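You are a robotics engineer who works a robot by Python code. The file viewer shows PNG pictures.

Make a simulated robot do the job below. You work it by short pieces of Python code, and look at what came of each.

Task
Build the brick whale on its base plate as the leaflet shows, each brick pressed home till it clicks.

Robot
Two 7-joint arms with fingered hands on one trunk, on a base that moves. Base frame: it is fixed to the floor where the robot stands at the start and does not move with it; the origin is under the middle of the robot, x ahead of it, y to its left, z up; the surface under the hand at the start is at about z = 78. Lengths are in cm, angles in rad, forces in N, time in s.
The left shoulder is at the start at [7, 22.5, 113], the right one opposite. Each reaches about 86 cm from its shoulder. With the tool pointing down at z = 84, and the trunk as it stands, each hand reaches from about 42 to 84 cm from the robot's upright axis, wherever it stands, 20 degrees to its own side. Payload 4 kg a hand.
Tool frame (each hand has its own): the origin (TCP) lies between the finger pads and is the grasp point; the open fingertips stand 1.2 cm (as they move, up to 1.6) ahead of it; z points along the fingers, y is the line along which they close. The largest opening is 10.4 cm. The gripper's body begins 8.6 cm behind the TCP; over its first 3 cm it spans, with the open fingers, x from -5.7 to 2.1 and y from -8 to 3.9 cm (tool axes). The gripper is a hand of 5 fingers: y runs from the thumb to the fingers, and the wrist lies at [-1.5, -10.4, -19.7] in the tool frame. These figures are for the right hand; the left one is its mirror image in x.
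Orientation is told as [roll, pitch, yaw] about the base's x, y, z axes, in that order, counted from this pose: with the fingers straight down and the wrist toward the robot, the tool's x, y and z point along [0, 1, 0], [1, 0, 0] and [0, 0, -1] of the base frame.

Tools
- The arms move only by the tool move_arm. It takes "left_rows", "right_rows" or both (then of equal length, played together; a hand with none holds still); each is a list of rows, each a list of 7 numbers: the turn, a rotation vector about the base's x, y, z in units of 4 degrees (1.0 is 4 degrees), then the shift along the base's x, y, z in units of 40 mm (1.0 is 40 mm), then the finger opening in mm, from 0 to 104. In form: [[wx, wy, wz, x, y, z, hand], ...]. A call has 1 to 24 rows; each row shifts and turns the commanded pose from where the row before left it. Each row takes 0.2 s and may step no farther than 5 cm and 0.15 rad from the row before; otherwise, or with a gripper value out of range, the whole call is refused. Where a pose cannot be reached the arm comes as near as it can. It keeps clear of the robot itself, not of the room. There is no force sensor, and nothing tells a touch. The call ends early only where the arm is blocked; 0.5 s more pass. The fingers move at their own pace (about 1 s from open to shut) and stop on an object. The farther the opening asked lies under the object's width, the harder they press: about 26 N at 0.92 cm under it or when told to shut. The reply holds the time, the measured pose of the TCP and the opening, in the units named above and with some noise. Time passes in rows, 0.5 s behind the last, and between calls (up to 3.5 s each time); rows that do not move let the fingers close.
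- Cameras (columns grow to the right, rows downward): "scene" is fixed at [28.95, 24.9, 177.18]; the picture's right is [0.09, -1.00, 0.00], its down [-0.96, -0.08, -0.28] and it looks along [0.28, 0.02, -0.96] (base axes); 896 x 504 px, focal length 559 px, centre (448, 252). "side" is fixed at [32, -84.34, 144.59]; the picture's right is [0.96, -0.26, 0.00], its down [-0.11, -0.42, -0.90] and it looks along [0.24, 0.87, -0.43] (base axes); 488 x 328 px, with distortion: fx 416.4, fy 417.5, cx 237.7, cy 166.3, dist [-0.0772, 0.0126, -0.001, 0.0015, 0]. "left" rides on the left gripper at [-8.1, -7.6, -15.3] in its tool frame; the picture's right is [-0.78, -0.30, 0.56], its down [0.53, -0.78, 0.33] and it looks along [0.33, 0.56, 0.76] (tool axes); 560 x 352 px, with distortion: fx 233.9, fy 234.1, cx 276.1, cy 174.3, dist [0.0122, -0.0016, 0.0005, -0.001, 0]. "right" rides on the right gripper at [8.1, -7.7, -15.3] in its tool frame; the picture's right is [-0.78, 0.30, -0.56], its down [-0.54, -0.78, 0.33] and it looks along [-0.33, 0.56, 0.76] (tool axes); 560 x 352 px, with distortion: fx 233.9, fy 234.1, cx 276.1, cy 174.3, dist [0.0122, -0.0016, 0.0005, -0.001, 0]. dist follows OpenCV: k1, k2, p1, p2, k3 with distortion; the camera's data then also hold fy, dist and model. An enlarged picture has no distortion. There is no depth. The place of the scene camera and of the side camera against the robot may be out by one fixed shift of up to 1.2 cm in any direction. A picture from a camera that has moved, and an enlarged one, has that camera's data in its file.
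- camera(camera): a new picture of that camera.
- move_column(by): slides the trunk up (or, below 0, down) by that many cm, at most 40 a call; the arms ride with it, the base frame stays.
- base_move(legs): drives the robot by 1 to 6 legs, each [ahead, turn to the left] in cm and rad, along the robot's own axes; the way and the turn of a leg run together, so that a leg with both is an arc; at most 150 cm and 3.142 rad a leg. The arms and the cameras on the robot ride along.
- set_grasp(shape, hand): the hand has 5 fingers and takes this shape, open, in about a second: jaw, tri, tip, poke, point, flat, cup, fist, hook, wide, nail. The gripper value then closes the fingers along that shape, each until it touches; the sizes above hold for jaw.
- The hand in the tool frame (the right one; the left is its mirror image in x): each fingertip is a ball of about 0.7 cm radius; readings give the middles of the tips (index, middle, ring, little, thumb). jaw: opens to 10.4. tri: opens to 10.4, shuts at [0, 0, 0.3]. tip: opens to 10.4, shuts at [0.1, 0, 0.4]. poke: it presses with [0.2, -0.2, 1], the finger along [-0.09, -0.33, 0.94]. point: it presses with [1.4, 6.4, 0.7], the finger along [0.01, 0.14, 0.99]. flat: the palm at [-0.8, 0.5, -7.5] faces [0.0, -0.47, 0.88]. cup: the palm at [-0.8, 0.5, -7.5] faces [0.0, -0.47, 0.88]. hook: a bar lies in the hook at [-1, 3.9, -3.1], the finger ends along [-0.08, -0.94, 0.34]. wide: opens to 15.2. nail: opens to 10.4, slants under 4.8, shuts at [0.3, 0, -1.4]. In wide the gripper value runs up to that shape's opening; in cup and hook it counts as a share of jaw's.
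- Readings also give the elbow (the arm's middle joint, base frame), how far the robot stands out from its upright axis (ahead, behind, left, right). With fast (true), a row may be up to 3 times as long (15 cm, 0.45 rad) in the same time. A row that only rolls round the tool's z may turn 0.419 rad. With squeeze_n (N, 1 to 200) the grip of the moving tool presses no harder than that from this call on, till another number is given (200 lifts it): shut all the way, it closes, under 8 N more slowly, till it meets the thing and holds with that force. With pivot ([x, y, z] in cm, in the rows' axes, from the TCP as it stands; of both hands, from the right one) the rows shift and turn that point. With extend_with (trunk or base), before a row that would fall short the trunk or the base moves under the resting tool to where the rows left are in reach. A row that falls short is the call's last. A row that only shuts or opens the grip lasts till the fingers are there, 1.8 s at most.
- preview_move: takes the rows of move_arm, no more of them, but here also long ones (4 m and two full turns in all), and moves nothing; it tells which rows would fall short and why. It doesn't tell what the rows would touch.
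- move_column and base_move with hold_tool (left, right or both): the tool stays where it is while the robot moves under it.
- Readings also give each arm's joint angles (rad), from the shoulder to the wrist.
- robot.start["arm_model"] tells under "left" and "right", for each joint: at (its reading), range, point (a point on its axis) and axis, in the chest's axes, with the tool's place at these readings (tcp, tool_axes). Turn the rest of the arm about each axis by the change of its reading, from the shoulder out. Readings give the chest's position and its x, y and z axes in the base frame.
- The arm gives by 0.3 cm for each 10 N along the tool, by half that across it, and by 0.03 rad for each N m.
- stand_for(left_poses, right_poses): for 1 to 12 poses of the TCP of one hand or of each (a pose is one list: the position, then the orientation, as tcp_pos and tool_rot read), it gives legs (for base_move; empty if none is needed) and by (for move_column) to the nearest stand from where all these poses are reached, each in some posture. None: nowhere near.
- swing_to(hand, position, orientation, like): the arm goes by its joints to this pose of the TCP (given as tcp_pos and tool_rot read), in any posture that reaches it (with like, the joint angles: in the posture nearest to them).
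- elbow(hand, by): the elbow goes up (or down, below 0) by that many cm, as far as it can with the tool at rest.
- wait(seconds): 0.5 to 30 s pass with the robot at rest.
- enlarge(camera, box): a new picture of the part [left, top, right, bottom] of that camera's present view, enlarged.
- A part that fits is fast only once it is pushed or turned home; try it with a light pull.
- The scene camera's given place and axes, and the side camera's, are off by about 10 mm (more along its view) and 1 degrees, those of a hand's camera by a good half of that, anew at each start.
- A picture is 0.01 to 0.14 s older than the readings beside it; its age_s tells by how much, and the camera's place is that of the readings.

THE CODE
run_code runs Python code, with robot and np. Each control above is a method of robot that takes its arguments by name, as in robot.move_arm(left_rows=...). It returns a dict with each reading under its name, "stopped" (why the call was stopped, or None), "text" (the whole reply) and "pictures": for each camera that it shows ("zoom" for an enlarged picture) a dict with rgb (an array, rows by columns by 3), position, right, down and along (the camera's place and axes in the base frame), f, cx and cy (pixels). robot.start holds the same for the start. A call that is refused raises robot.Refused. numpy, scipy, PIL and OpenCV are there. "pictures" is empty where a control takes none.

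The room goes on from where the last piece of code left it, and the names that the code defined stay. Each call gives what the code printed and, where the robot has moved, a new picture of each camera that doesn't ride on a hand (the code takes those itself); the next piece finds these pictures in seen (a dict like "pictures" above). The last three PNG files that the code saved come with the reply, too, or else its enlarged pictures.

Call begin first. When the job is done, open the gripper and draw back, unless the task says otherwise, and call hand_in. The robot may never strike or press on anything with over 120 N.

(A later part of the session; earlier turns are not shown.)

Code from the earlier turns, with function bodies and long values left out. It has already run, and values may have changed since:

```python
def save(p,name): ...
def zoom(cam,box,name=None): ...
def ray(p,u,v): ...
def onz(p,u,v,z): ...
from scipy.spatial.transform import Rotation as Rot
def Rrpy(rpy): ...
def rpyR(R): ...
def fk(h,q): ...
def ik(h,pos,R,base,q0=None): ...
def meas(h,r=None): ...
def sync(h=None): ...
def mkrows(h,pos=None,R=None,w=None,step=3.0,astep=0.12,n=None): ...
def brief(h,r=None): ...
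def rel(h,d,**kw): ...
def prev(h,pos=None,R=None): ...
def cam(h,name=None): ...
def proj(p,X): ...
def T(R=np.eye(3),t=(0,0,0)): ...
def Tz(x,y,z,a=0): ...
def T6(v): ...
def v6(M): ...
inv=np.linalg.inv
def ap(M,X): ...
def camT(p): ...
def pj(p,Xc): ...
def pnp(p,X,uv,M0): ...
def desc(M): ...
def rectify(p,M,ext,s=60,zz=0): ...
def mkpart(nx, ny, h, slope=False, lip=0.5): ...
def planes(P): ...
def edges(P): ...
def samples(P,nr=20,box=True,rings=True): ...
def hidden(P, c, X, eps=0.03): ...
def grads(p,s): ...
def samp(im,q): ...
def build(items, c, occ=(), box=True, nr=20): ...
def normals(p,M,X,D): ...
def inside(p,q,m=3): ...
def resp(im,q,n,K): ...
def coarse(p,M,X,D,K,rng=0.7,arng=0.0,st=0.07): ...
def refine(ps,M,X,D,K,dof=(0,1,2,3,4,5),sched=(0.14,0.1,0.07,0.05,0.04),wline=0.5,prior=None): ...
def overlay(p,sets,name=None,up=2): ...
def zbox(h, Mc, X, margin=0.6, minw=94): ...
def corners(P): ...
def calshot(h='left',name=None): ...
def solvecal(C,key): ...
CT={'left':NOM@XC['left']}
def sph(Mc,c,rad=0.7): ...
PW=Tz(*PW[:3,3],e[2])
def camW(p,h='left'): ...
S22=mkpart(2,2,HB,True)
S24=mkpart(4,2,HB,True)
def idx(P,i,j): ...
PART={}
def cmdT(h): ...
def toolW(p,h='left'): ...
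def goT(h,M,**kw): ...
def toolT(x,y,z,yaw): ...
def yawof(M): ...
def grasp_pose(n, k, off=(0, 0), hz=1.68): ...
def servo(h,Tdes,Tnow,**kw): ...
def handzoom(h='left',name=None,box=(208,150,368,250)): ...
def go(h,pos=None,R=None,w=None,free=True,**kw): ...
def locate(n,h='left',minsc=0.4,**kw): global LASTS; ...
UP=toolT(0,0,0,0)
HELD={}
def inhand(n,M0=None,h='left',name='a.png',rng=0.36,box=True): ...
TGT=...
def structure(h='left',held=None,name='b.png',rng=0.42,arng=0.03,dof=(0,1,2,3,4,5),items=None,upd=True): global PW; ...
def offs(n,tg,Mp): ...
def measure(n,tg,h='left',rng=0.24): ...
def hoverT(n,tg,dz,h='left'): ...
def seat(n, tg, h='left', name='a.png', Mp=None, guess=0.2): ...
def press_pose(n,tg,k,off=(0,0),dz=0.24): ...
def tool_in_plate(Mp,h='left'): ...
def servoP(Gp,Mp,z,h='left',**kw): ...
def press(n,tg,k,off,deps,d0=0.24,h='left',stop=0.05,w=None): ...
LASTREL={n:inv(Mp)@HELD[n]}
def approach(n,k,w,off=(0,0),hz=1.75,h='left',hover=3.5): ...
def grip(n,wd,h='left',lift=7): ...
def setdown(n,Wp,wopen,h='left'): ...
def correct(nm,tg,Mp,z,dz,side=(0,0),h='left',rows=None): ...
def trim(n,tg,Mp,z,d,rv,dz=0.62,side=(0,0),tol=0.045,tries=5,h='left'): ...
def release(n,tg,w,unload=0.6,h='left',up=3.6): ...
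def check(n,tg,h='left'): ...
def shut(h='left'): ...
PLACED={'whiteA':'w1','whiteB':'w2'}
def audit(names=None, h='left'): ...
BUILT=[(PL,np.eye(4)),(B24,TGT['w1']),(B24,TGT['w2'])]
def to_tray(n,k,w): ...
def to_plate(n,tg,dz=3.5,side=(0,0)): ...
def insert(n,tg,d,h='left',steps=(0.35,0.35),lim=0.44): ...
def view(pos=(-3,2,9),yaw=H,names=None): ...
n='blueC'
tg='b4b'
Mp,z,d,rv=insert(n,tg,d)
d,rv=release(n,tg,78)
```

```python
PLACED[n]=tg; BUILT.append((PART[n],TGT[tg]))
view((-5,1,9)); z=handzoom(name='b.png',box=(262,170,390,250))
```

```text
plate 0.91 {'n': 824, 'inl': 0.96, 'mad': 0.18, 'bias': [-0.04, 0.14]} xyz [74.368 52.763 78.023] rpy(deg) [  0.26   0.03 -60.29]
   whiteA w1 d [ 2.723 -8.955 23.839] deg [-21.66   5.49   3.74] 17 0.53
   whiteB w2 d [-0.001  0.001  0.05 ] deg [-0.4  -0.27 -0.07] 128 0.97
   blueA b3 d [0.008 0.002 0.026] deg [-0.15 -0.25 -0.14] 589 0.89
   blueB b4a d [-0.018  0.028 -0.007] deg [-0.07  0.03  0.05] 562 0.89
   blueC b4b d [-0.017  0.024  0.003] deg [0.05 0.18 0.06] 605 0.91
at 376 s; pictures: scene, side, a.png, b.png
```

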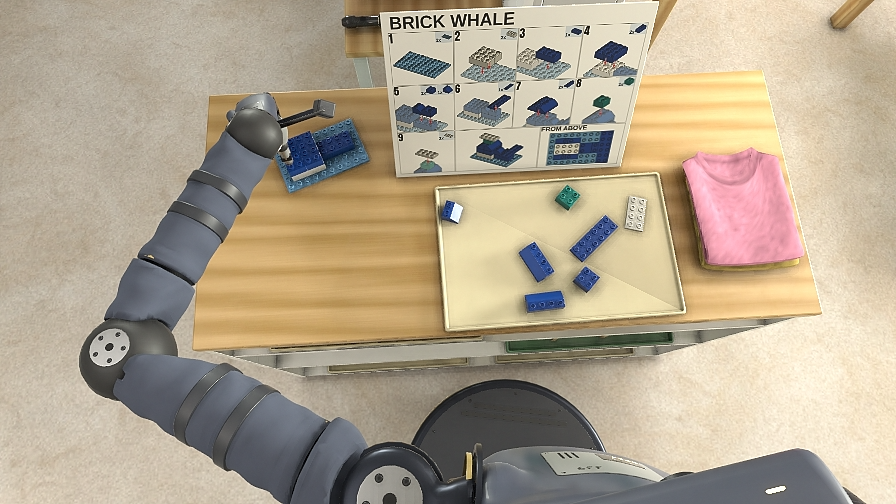

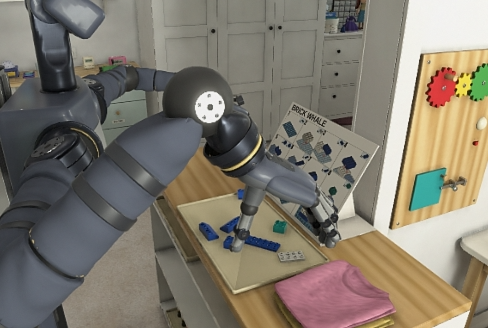

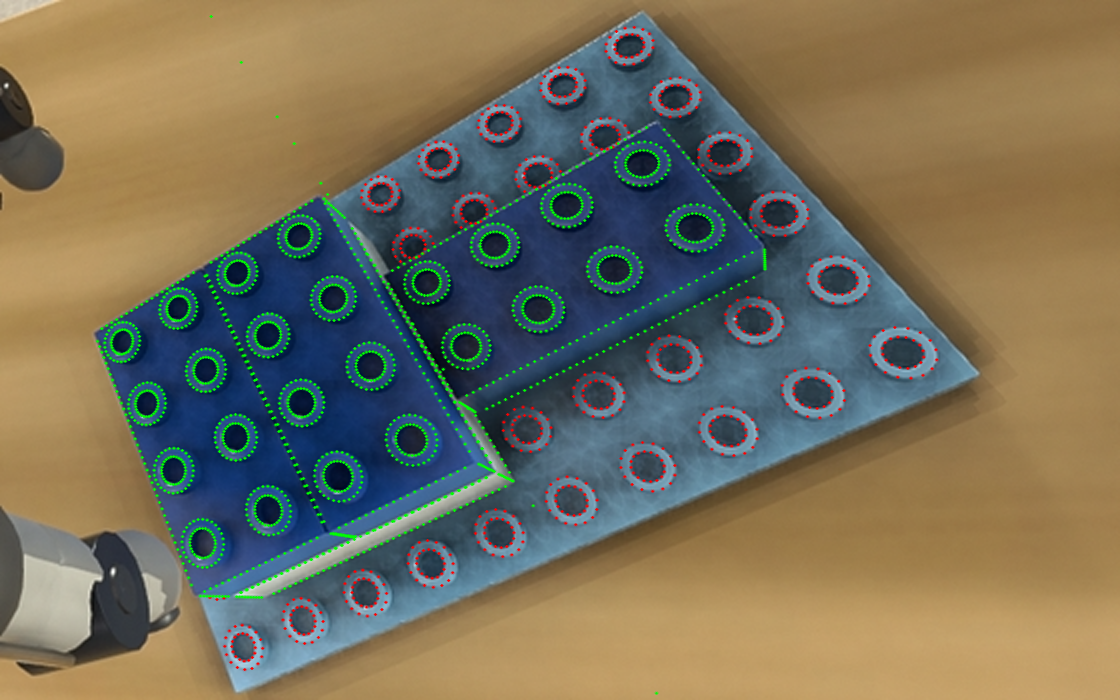

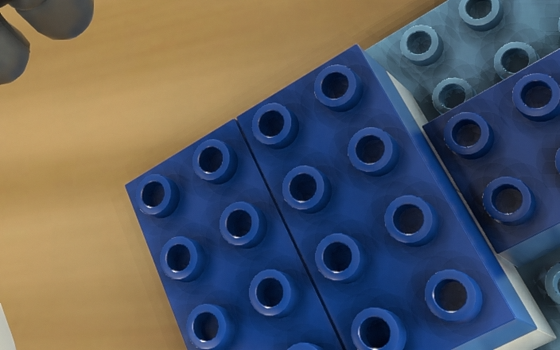

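```python
n='slope2'; tg='s5'
to_tray(n,0,46); approach(n,0,46,off=(0,-0.2),hz=1.27)
```

```text
left tcp [62.92, 30.34, 91.36] rot [0.004, 0.003, -0.201] w 4.52 | cmd [63.   30.06 91.  ] [ 0.     0.    -0.201] q [ 1.46  1.19 -1.52  2.21  0.99 -1.14  0.95] stop None
slope2 0.81 {'n': 77, 'inl': 0.95, 'mad': 0.14, 'bias': [-0.08, 0.16]} xyz [65.131 27.006 78.353] rpy(deg) [  0.     0.   -11.54]
yaw [ 0.     0.    -0.201]
slope2 0.7 {'n': 73, 'inl': 0.86, 'mad': 0.16, 'bias': [-0.06, 0.09]} xyz [65.015 27.117 78.459] rpy(deg) [  0.    -0.   -11.53]
slope2 0.72 {'n': 74, 'inl': 0.85, 'mad': 0.18, 'bias': [-0.03, 0.08]} xyz [65.128 27.07  78.377] rpy(deg) [  0.     0.   -11.47]
left tcp [65.07, 26.87, 79.77] rot [-0.004, 0.001, -0.202] w 4.52 | cmd [65.2  26.66 79.37] [-0.    -0.003 -0.2  ] q [ 1.24  1.   -1.62  2.05  0.67 -1.    1.12] stop None
slope2 in hand 0.66 {'n': 232, 'inl': 0.74, 'mad': 0.44, 'bias': [-0.17, 0.21]} xyz [ 0.069  0.349 -1.466] rpy(deg) [ 0.23 -0.6   0.03]
at 387 s; pictures: scene, side, a.png, b.png
```

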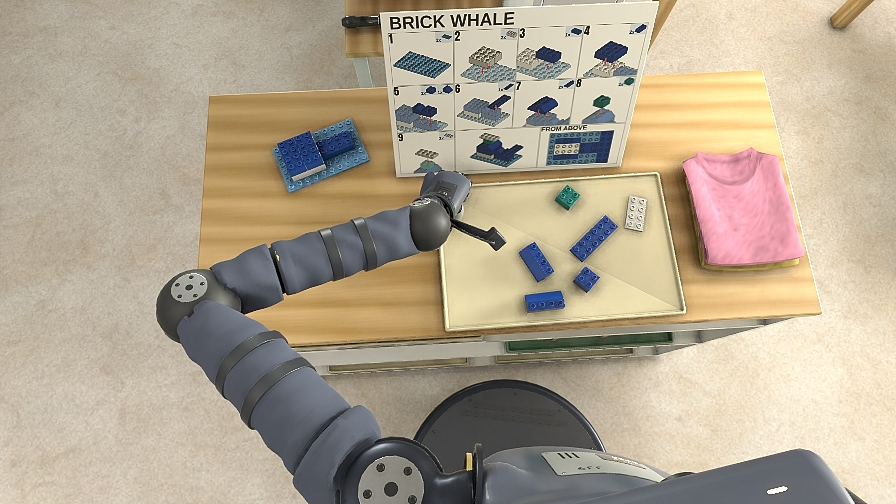

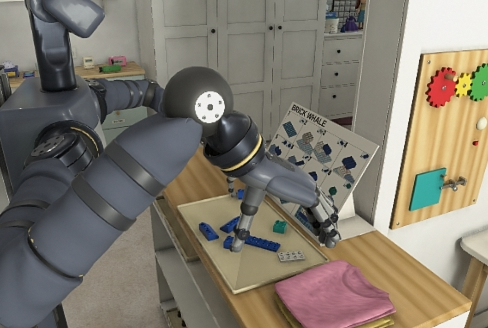

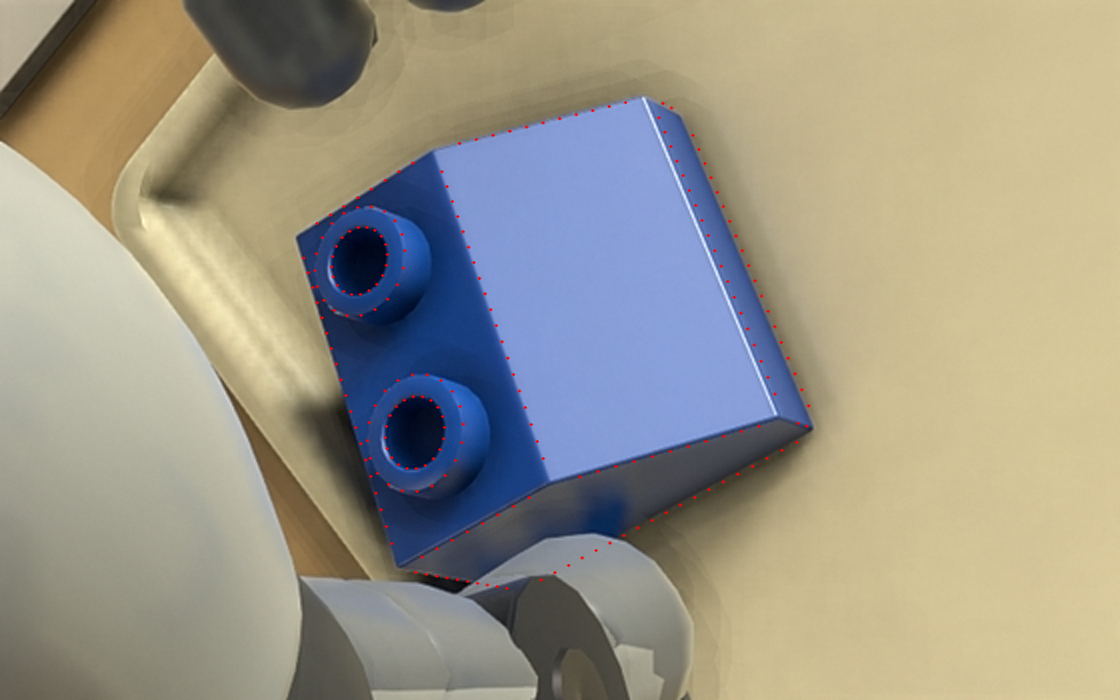

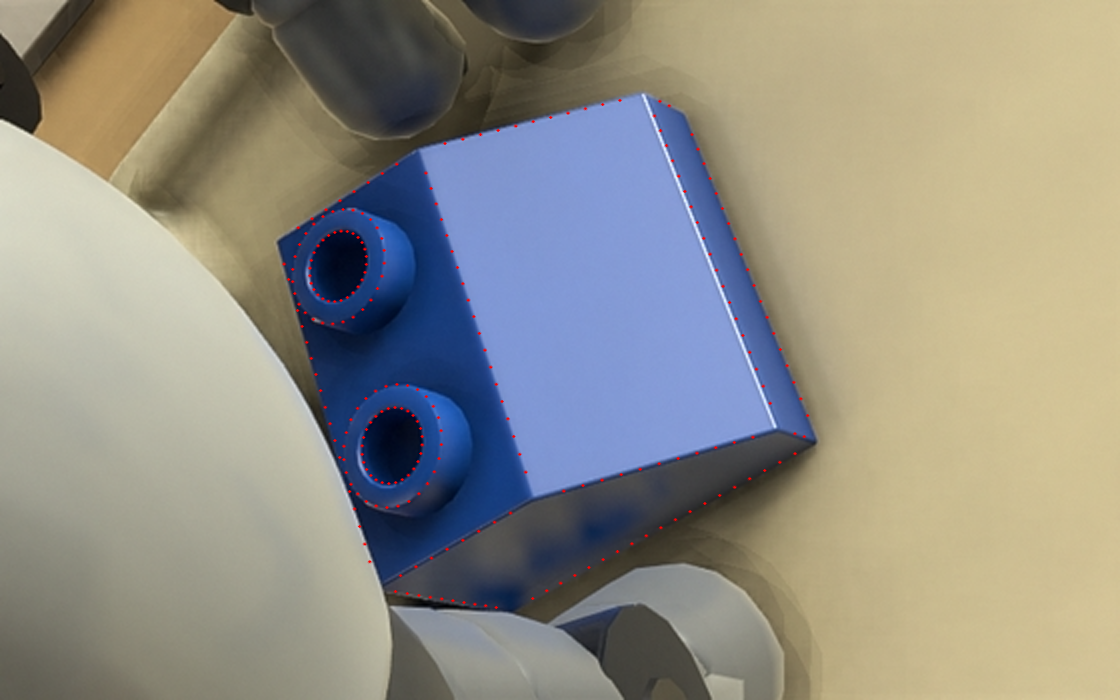

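```python
S22['lip']=S24['lip']=0.72
def fine(n,want,h='left',tol=0.07,tries=3):
    for i in range(tries):
        M,z,_=inhand(n,h=h,name='b.png'); e=(UP@CT[h]@M)[:3,3]-np.array(want)
        if np.abs(e).max()<tol: break
        Wp=camW(z,h)@M; Rw=(toolW(z,h)@inv(UP))[:3,:3]; rel(h,Rw@e*0.9,n=2,quiet=True); robot.wait(seconds=0.5); p=cam(h); HELD[n]=inv(camW(p,h))@Wp
fine(n,(0.0,0.2,-1.29))
grip(n,32)
```

```text
slope2 in hand 0.65 {'n': 230, 'inl': 0.81, 'mad': 0.35, 'bias': [-0.02, 0.26]} xyz [ 0.023  0.323 -1.405] rpy(deg) [ 0.6  -0.29  0.1 ]
slope2 in hand 0.65 {'n': 233, 'inl': 0.79, 'mad': 0.36, 'bias': [-0.01, 0.27]} xyz [ 0.041  0.179 -1.266] rpy(deg) [ 0.73 -0.25  0.08]
2.67 [[-0.79, 2.18, 0.3], [0.85, 2.01, 0.24], [2.57, -0.7, -6.37], [3.6, -0.69, -6.78], [-0.06, -1.93, 0.2]]
left tcp [65.33, 27.01, 86.52] rot [0.005, 0.002, -0.201] w 2.61 | cmd [65.24 26.77 86.27] [-0.    -0.003 -0.2  ] q [ 1.4   1.04 -1.59  2.12  0.86 -1.11  1.05] stop None
slope2 in hand 0.66 {'n': 217, 'inl': 0.75, 'mad': 0.41, 'bias': [-0.07, 0.22]} xyz [ 0.265  0.154 -1.339] rpy(deg) [0.42 0.13 0.24]
at 392 s; pictures: scene, side, b.png, c.png
```

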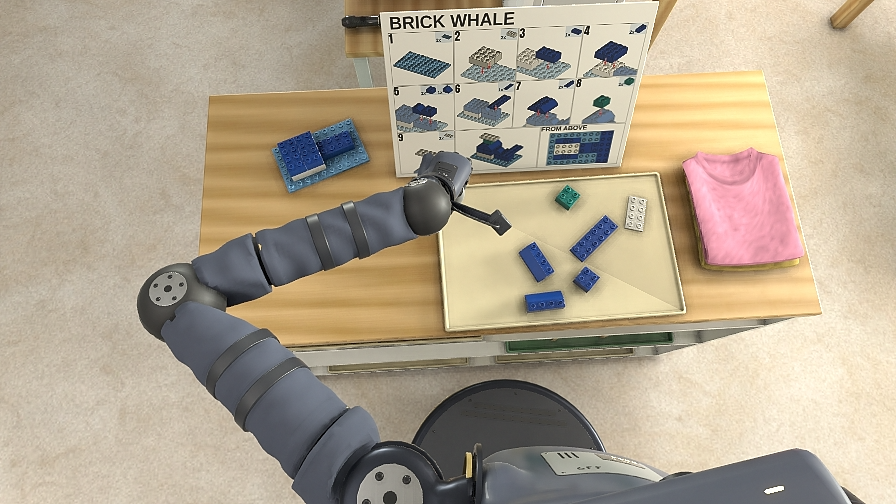

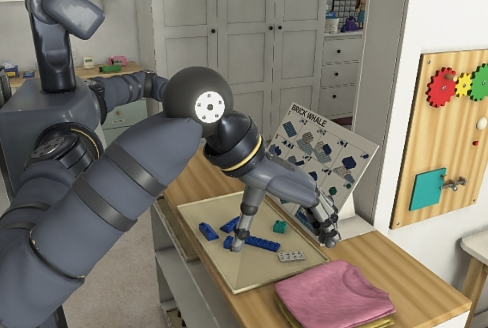

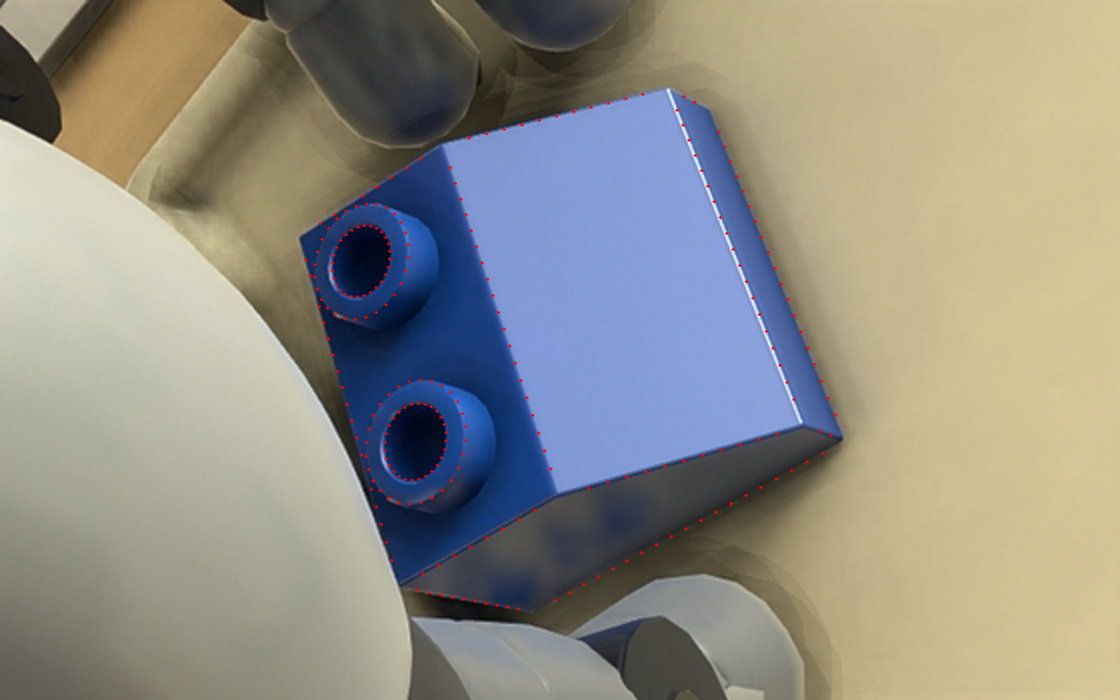

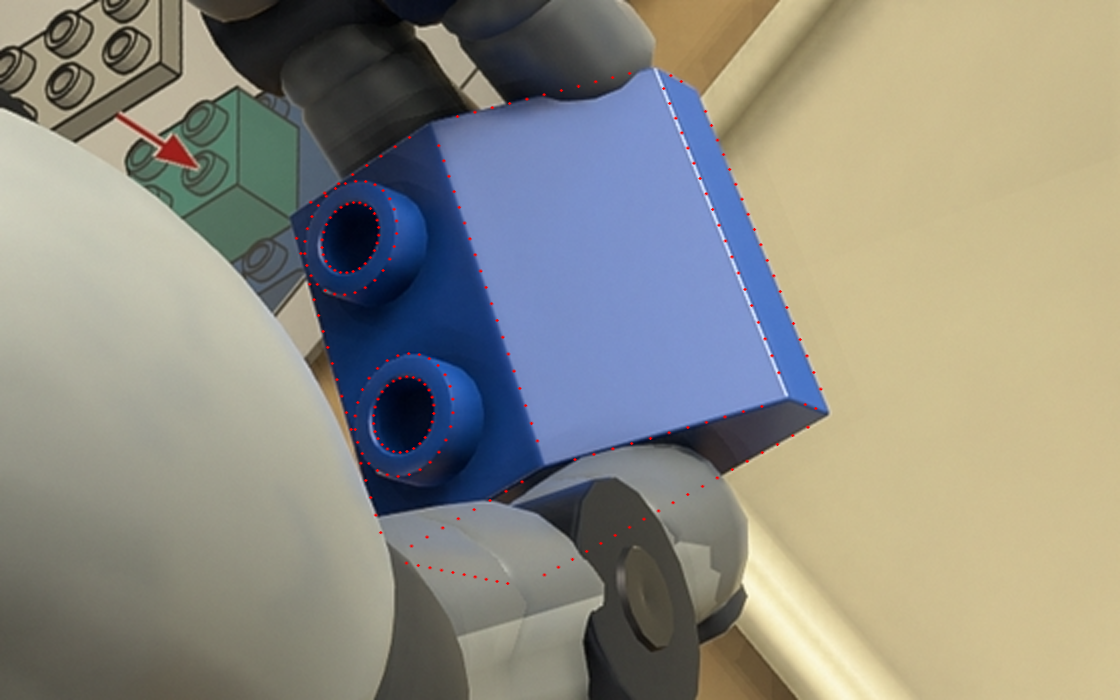

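```python
Mp,z,d,rv=to_plate(n,tg,3.5,(0.5,0))
for dz,side in [(1.3,(0.45,0)),(0.8,(0.15,0)),(0.7,(0.02,0))]:
    correct(n,tg,Mp,z,dz,side); Mp,z,d,rv=measure(n,tg)
Mp,z,d,rv=trim(n,tg,Mp,z,d,rv,dz=0.68,side=(0.0,0.015))
```

```text
[75.128 50.77  85.42 ] [-0.007 -0.002  0.511]
left tcp [75.15, 50.87, 85.71] rot [-0.005, 0.001, 0.509] w 2.68 | cmd [75.13 50.77 85.42] [-0.007 -0.002  0.511] q [ 1.37  1.14 -1.52  1.57  0.9  -1.09  1.14] stop None
slope2 in hand 0.61 {'n': 205, 'inl': 0.63, 'mad': 0.35, 'bias': [-0.06, 0.26]} xyz [ 0.241  0.141 -1.316] rpy(deg) [ 0.25 -0.01  0.07]
structure 0.78 {'n': 844, 'inl': 0.89, 'mad': 0.17, 'bias': [-0.01, 0.17]} xyz [74.44  52.85  77.914] rpy(deg) [ -0.22  -0.17 -60.36]
  OFFSET (plate axes) cm [ 0.321 -0.068  3.807] deg [ 0.25  0.11 -0.52]
slope2 in hand 0.67 {'n': 204, 'inl': 0.61, 'mad': 0.39, 'bias': [-0.07, 0.25]} xyz [ 0.262  0.149 -1.344] rpy(deg) [-0.09 -0.19 -0.18]
structure 0.82 {'n': 755, 'inl': 0.91, 'mad': 0.18, 'bias': [0.02, 0.17]} xyz [74.325 52.841 78.077] rpy(deg) [ -0.18  -0.13 -60.38]
  OFFSET (plate axes) cm [0.422 0.011 1.341] deg [ 0.31 -0.24 -0.27]
slope2 in hand 0.66 {'n': 200, 'inl': 0.6, 'mad': 0.39, 'bias': [-0.12, 0.25]} xyz [ 0.253  0.145 -1.331] rpy(deg) [ 0.04 -0.11 -0.06]
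structure 0.87 {'n': 760, 'inl': 0.91, 'mad': 0.18, 'bias': [0.01, 0.17]} xyz [74.449 52.905 78.043] rpy(deg) [ -0.13  -0.2  -60.34]
  OFFSET (plate axes) cm [ 0.186 -0.027  0.917] deg [-0.17  0.09  0.36]
slope2 in hand 0.69 {'n': 195, 'inl': 0.59, 'mad': 0.3, 'bias': [-0.1, 0.29]} xyz [ 0.241  0.129 -1.33 ] rpy(deg) [ 0.23 -0.3   1.03]
structure 0.87 {'n': 756, 'inl': 0.91, 'mad': 0.18, 'bias': [-0.0, 0.18]} xyz [74.502 52.812 77.977] rpy(deg) [ -0.18  -0.18 -60.39]
  OFFSET (plate axes) cm [-0.032 -0.046  0.741] deg [-0.05  0.26  0.94]
slope2 in hand 0.68 {'n': 194, 'inl': 0.63, 'mad': 0.28, 'bias': [-0.09, 0.23]} xyz [ 0.239  0.148 -1.325] rpy(deg) [ 0.63 -0.43  1.26]
structure 0.86 {'n': 756, 'inl': 0.9, 'mad': 0.18, 'bias': [-0.01, 0.17]} xyz [74.39  52.918 78.043] rpy(deg) [ -0.12  -0.18 -60.33]
  OFFSET (plate axes) cm [0.108 0.024 0.631] deg [0.22 0.2  0.31]
slope2 in hand 0.69 {'n': 200, 'inl': 0.63, 'mad': 0.3, 'bias': [-0.12, 0.3]} xyz [ 0.241  0.174 -1.323] rpy(deg) [ 0.63 -0.36  0.57]
structure 0.88 {'n': 765, 'inl': 0.91, 'mad': 0.17, 'bias': [-0.01, 0.15]} xyz [74.356 52.837 78.052] rpy(deg) [ -0.1   -0.08 -60.33]
  OFFSET (plate axes) cm [0.001 0.073 0.62 ] deg [ 0.19  0.21 -0.38]
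slope2 in hand 0.69 {'n': 199, 'inl': 0.61, 'mad': 0.33, 'bias': [-0.09, 0.27]} xyz [ 0.247  0.176 -1.33 ] rpy(deg) [ 0.58 -0.41  0.5 ]
structure 0.87 {'n': 765, 'inl': 0.9, 'mad': 0.18, 'bias': [-0.0, 0.16]} xyz [74.309 52.879 78.05 ] rpy(deg) [ -0.08  -0.16 -60.28]
  OFFSET (plate axes) cm [-0.082  0.139  0.696] deg [ 0.27  0.16 -0.47]
slope2 in hand 0.67 {'n': 202, 'inl': 0.63, 'mad': 0.31, 'bias': [-0.08, 0.25]} xyz [ 0.246  0.178 -1.332] rpy(deg) [ 0.59 -0.38  0.5 ]
structure 0.88 {'n': 756, 'inl': 0.91, 'mad': 0.19, 'bias': [0.01, 0.16]} xyz [74.398 52.846 78.079] rpy(deg) [ -0.11  -0.05 -60.31]
  OFFSET (plate axes) cm [ 0.059 -0.033  0.672] deg [ 0.19  0.16 -0.46]
slope2 in hand 0.69 {'n': 197, 'inl': 0.61, 'mad': 0.29, 'bias': [-0.07, 0.2]} xyz [ 0.244  0.177 -1.327] rpy(deg) [ 0.65 -0.38  0.54]
structure 0.85 {'n': 760, 'inl': 0.9, 'mad': 0.19, 'bias': [0.0, 0.16]} xyz [74.373 52.816 78.018] rpy(deg) [ -0.09  -0.17 -60.47]
  OFFSET (plate axes) cm [-0.072 -0.077  0.659] deg [ 0.23  0.25 -0.41]
at 409 s; pictures: scene, side, a.png, b.png
```

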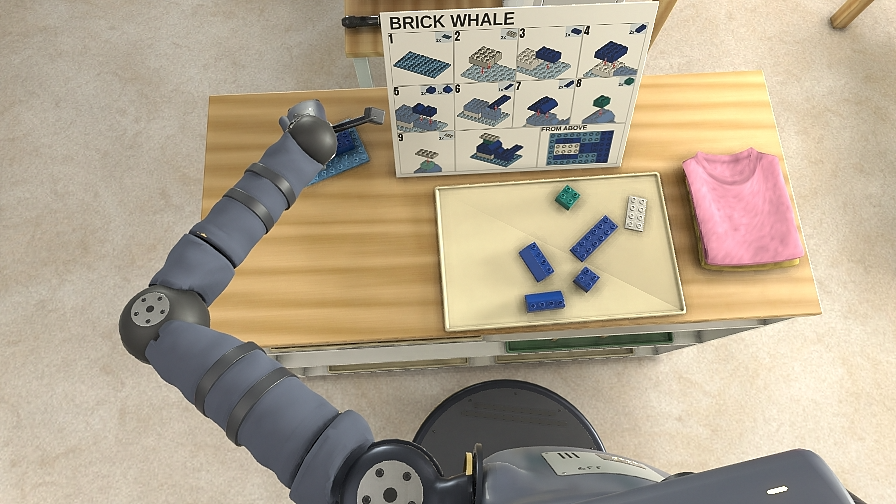

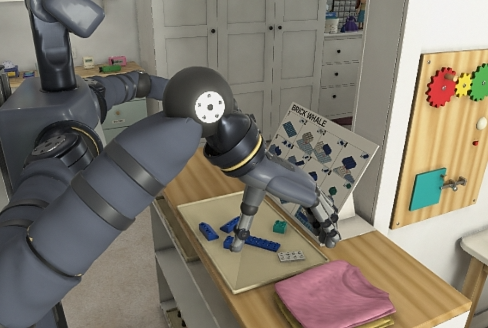

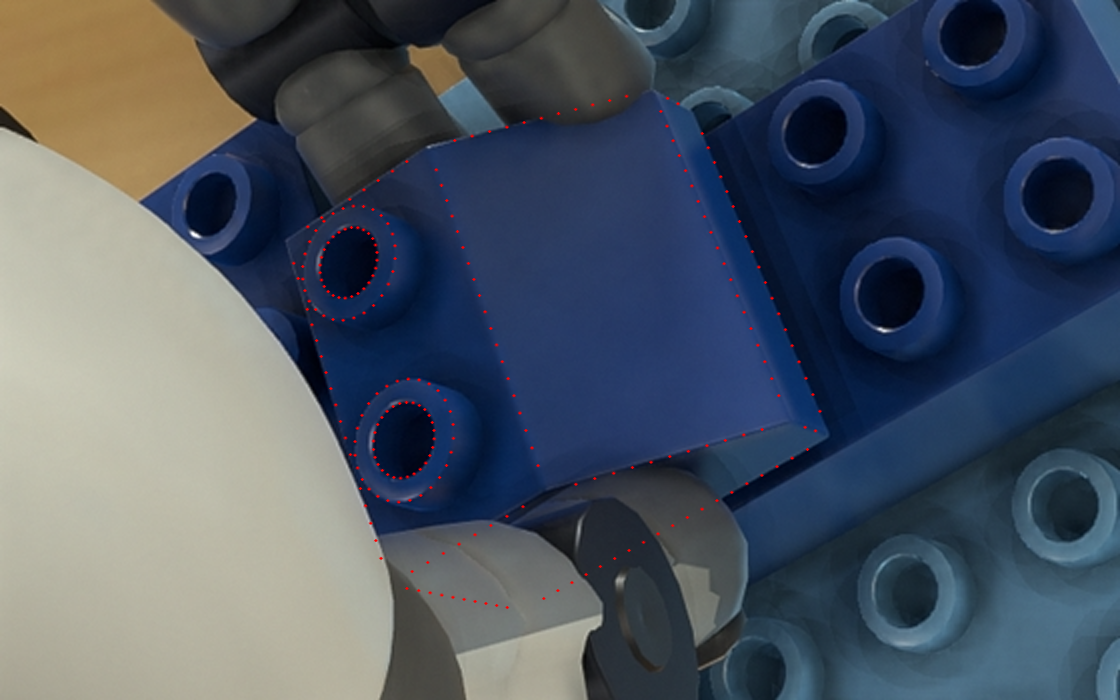

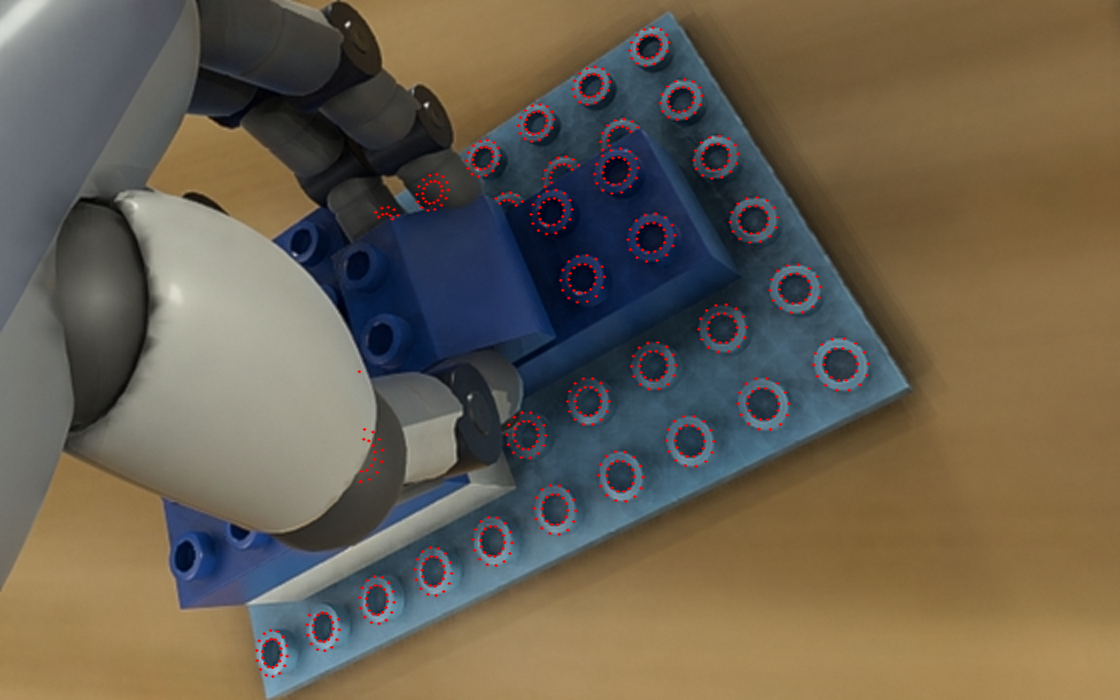

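```python
rel('left',PW[:3,:3]@np.array([-0.6*d[0],-0.55*(d[1]-0.02),0]),n=1,quiet=True)
Mp,z,d,rv=insert(n,tg,d)
if d[2]<0.4:
    for s in [0.35,0.3,0.3]:
        if d[2]<0.06: break
        rel('left',[0,0,-s],n=2,free=False); Mp,z,d,rv=measure(n,tg)
        if (UP@CT['left']@HELD[n])[2,3]>-0.9 or np.abs(rv[:2]).max()>4: break
```

```text
slope2 in hand 0.65 {'n': 195, 'inl': 0.59, 'mad': 0.34, 'bias': [-0.11, 0.34]} xyz [ 0.265  0.23  -1.328] rpy(deg) [ 0.69 -0.17 -1.73]
structure 0.85 {'n': 760, 'inl': 0.9, 'mad': 0.19, 'bias': [0.02, 0.17]} xyz [74.293 52.92  78.085] rpy(deg) [ -0.05  -0.14 -60.54]
  OFFSET (plate axes) cm [-0.048  0.048  0.326] deg [ 0.05  0.29 -2.54]
slope2 in hand 0.68 {'n': 196, 'inl': 0.59, 'mad': 0.38, 'bias': [-0.05, 0.31]} xyz [ 0.266  0.18  -1.316] rpy(deg) [ 0.71 -0.29 -0.83]
structure 0.7 {'n': 747, 'inl': 0.92, 'mad': 0.19, 'bias': [0.01, 0.16]} xyz [74.207 52.64  77.946] rpy(deg) [ -0.21  -0.26 -61.4 ]
  OFFSET (plate axes) cm [-0.081  0.088  0.222] deg [ 0.23  0.29 -0.61]
slope2 in hand 0.68 {'n': 205, 'inl': 0.63, 'mad': 0.42, 'bias': [-0.12, 0.28]} xyz [ 0.277  0.193 -1.295] rpy(deg) [ 1.09 -0.4  -0.88]
structure 0.77 {'n': 753, 'inl': 0.91, 'mad': 0.2, 'bias': [0.0, 0.19]} xyz [74.292 52.731 78.138] rpy(deg) [ -0.2   -0.25 -61.38]
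  OFFSET (plate axes) cm [-0.089  0.101  0.177] deg [ 0.53  0.65 -0.67]
left tcp [75.01, 51.24, 81.8] rot [-0.01, 0.001, 0.502] w 2.68 | cmd [75.05 51.07 80.76] [-0.011  0.004  0.502] q [ 1.31  1.12 -1.57  1.52  0.86 -1.    1.18] stop None
slope2 in hand 0.65 {'n': 197, 'inl': 0.67, 'mad': 0.36, 'bias': [-0.1, 0.28]} xyz [ 0.276  0.212 -1.263] rpy(deg) [ 2.68 -0.4  -0.75]
structure 0.84 {'n': 741, 'inl': 0.91, 'mad': 0.18, 'bias': [0.0, 0.15]} xyz [74.207 52.712 77.994] rpy(deg) [ -0.15  -0.1  -61.44]
  OFFSET (plate axes) cm [-0.086  0.092  0.023] deg [ 0.54  2.22 -0.52]
at 415 s; pictures: scene, side, a.png, b.png
```

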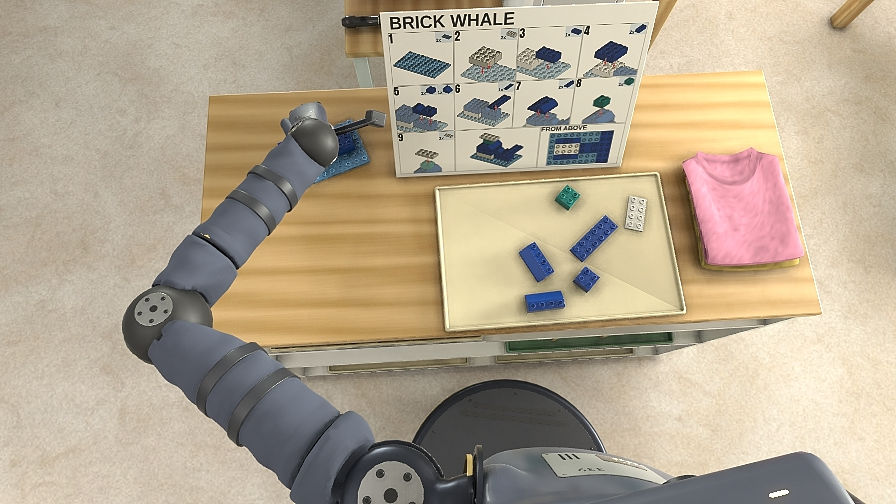

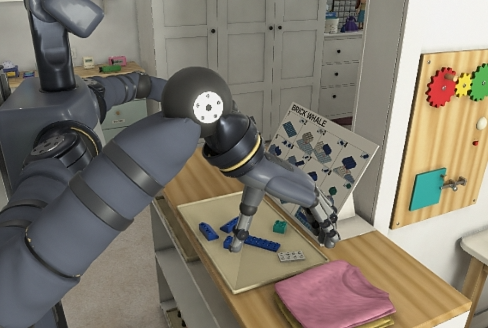

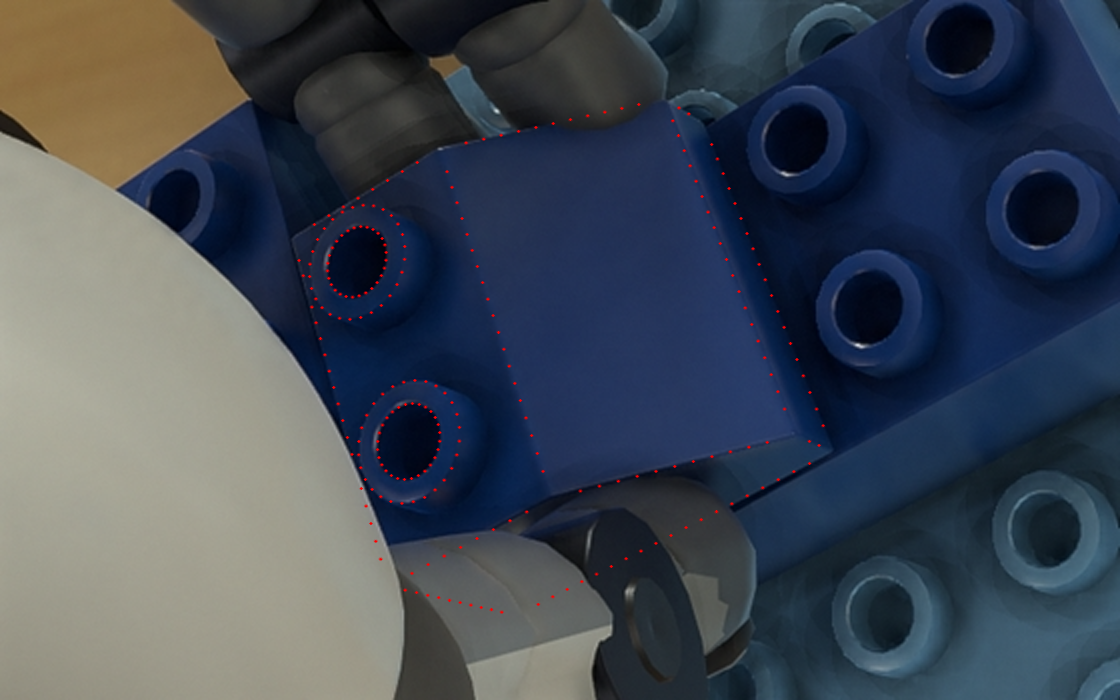

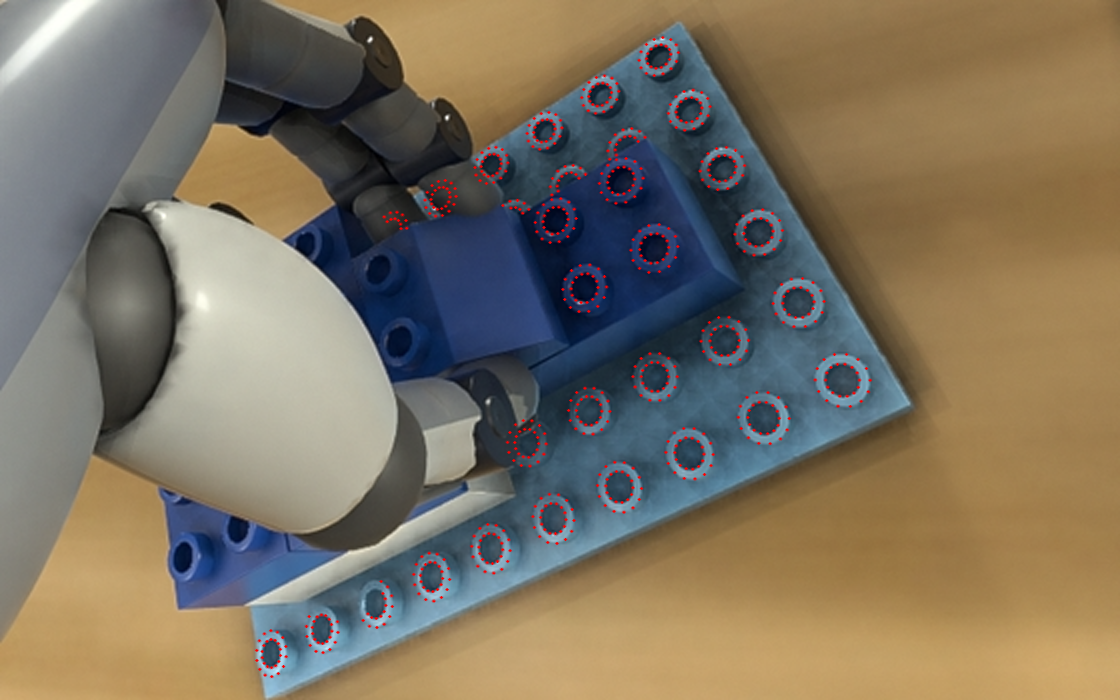

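```python
def engaged(n,tg,h='left',name='a.png',Mp=None):
    if Mp is None: Mp,z=structure(h,held=n)
    P=PART[n]; best=None; z=zoom(h,zbox(h,Mp@TGT[tg],corners(P),0.7))
    oc=[(Q,inv(TGT[tg])@N) for Q,N in BUILT[1:] if N is not TGT[tg]]
    for g in (0.0,0.14,0.28):
        M=Mp@Tz(0,0,g)@TGT[tg]; X,D,K=build([(P,np.eye(4))],inv(M)[:3,3],occ=oc,box=True,nr=28)
        C=X.mean(0)*0
        for rad in (0.12,0.08,0.05,0.04):
            M,info=refine(z,M,X,D,K,sched=(rad,),dof=(2,3,4))
            E=inv(TGT[tg])@inv(Mp)@M; rvv=Rot.from_matrix(E[:3,:3]).as_rotvec(); rvv[2]=0
            bias=inv(TGT[tg])[:3,:3]@np.array([-0.025,0.025,0])
            M=Mp@TGT[tg]@T(Rot.from_rotvec(rvv).as_matrix(),[bias[0],bias[1],E[2,3]])
        if best is None or info['inl']>best[1]['inl']: best=(M,info,X)
    M,info,X=best; HELD[n]=M; overlay(z,[(M,X,(255,0,0))],name); print('engaged',info); d,rv=offs(n,tg,Mp); LASTREL[n]=inv(Mp)@M; return Mp,d,rv
Mp,d,rv=engaged(n,tg)
rel('left',[0,0,-0.4],n=2,free=False); robot.wait(seconds=0.5); Mp,d,rv=engaged(n,tg); print((UP@CT['left']@HELD[n])[:3,3])
```

```text
structure 0.87 {'n': 745, 'inl': 0.91, 'mad': 0.19, 'bias': [0.01, 0.16]} xyz [74.205 52.71  77.992] rpy(deg) [ -0.18  -0.13 -61.44]
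engaged {'n': 180, 'inl': 0.5, 'mad': 0.56, 'bias': [-0.09, 0.3]}
  OFFSET (plate axes) cm [-0.025  0.025  0.132] deg [ 0.12  1.74 -0.  ]
left tcp [75.05, 51.26, 81.64] rot [-0.015, -0.002, 0.501] w 2.64 | cmd [75.05 51.07 80.36] [-0.011  0.004  0.502] q [ 1.31  1.12 -1.57  1.52  0.86 -0.99  1.18] stop None
structure 0.87 {'n': 740, 'inl': 0.91, 'mad': 0.18, 'bias': [-0.01, 0.14]} xyz [74.357 52.821 78.023] rpy(deg) [ -0.12  -0.04 -61.42]
engaged {'n': 169, 'inl': 0.48, 'mad': 0.5, 'bias': [-0.06, 0.35]}
  OFFSET (plate axes) cm [-0.025  0.025  0.003] deg [ 0.54 -0.01 -0.  ]
[ 0.153  0.132 -1.119]
at 416 s; pictures: scene, side, b.png, a.png
```

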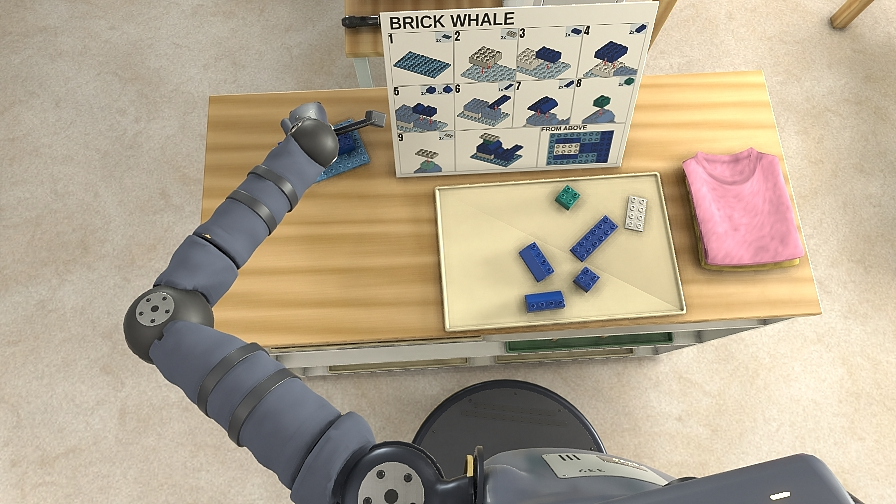

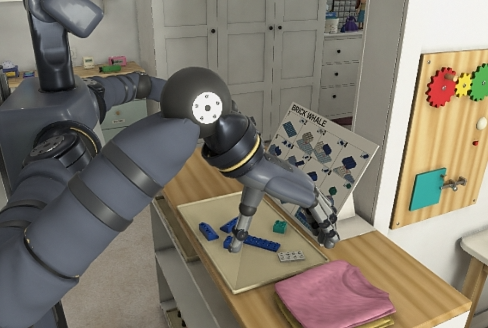

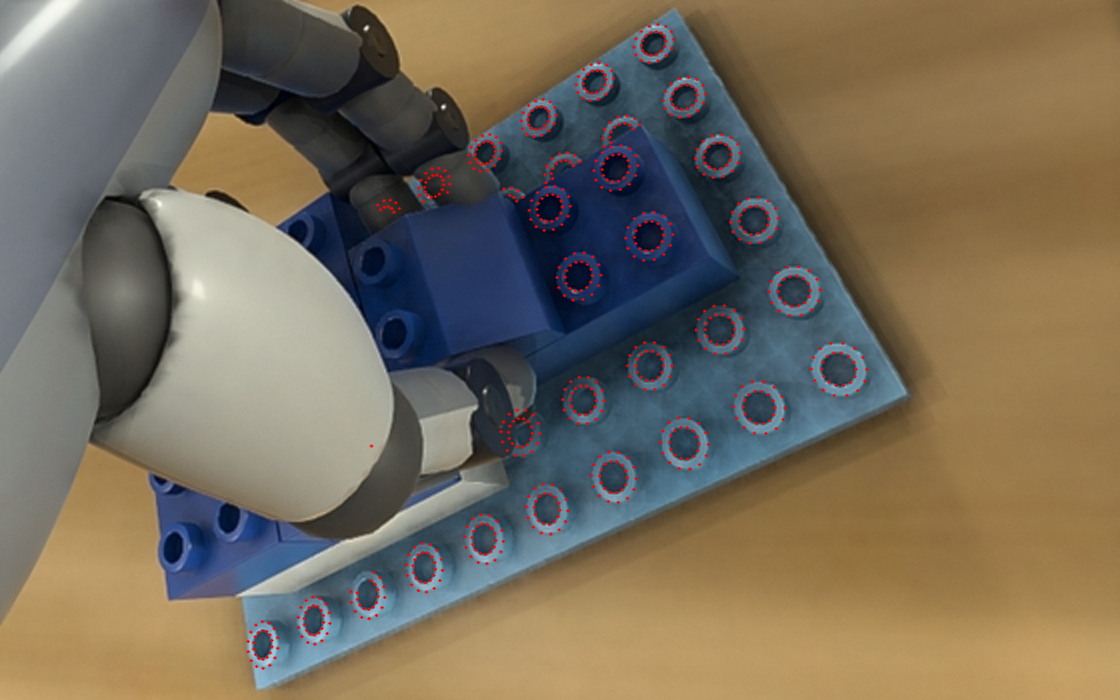

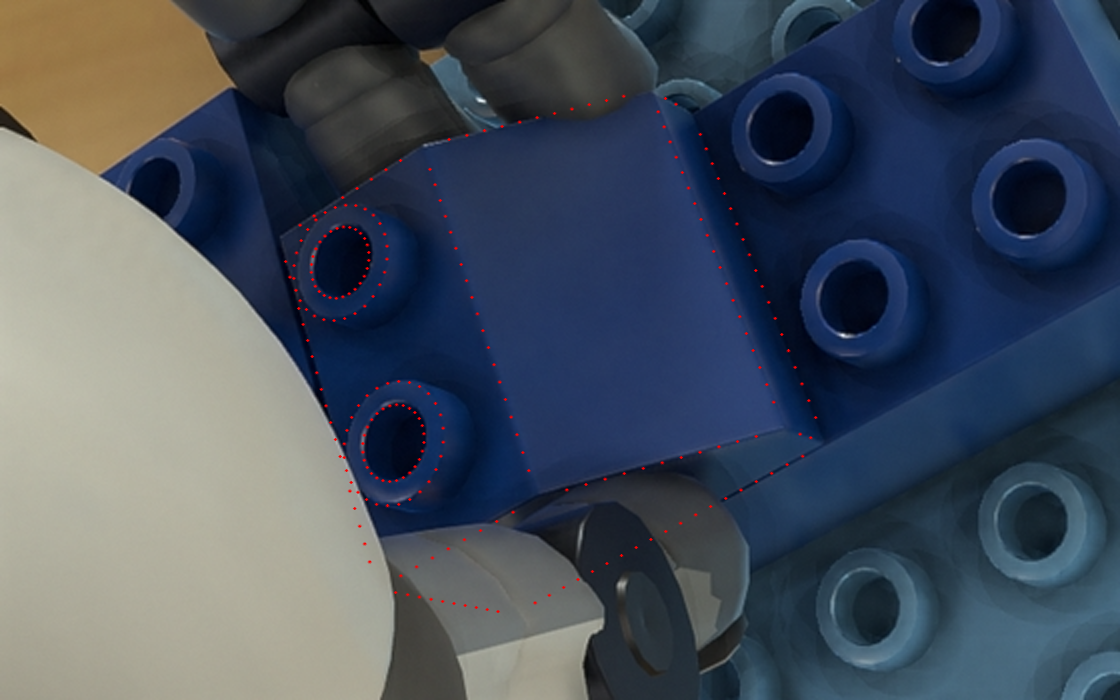

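```python
d,rv=release(n,tg,46,unload=1.15)
PLACED[n]=tg; BUILT.append((PART[n],TGT[tg]))
view((-2,2,10),names=['blueA','blueB','blueC','slope2']); z=handzoom(name='d.png',box=(275,165,403,245))
n='blue22'; tg='b5'
for k in range(4): print(k,rpyR(grasp_pose(n,k)[:3,:3]))
to_tray(n,1,48); cam('left','b.png');
```

```text
structure 0.88 {'n': 750, 'inl': 0.92, 'mad': 0.18, 'bias': [-0.01, 0.15]} xyz [74.36  52.82  78.024] rpy(deg) [ -0.11  -0.06 -61.43]
structure 0.87 {'n': 906, 'inl': 0.91, 'mad': 0.19, 'bias': [0.0, 0.2]} xyz [74.382 52.457 78.001] rpy(deg) [ -0.18  -0.24 -59.92]
slope2 in hand 0.79 {'n': 223, 'inl': 0.78, 'mad': 0.34, 'bias': [0.01, 0.57]} xyz [ 0.255  0.035 -5.078] rpy(deg) [ 1.3  -0.33  1.26]
  OFFSET (plate axes) cm [-0.05   0.023 -0.051] deg [ 0.23  0.95 -0.  ]
plate 0.93 {'n': 811, 'inl': 0.97, 'mad': 0.21, 'bias': [-0.08, 0.2]} xyz [74.524 52.413 77.995] rpy(deg) [  0.08  -0.13 -59.98]
   blueA b3 d [ 0.008  0.043 -0.026] deg [ 0.69 -0.21 -0.05] 351 0.89
   blueB b4a d [0.006 0.015 0.035] deg [-0.04  0.1   0.11] 413 0.54
   blueC b4b d [-0.017  0.017  0.015] deg [0.06 0.51 0.08] 568 0.87
   slope2 s5 d [-0.024  0.027 -0.032] deg [ 0.04  0.53 -0.1 ] 233 0.83
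0 [ 0.     0.    -2.194]
1 [ 0.     0.    -0.623]
2 [-0.    -0.     0.948]
3 [-0.     0.     2.519]
left tcp [54.68, 6.11, 91.41] rot [0.002, 0.002, -0.62] w 4.73 | cmd [54.8   5.71 91.  ] [ 0.     0.    -0.623] q [ 1.47  0.52 -1.54  2.26  0.9  -1.35  1.18] stop None
blue22 0.86 {'n': 158, 'inl': 0.99, 'mad': 0.21, 'bias': [-0.1, 0.21]} xyz [54.741  2.559 78.408] rpy(deg) [   0.      0.   -125.56]
at 429 s; pictures: scene, side, d.png, a.png, b.png
```

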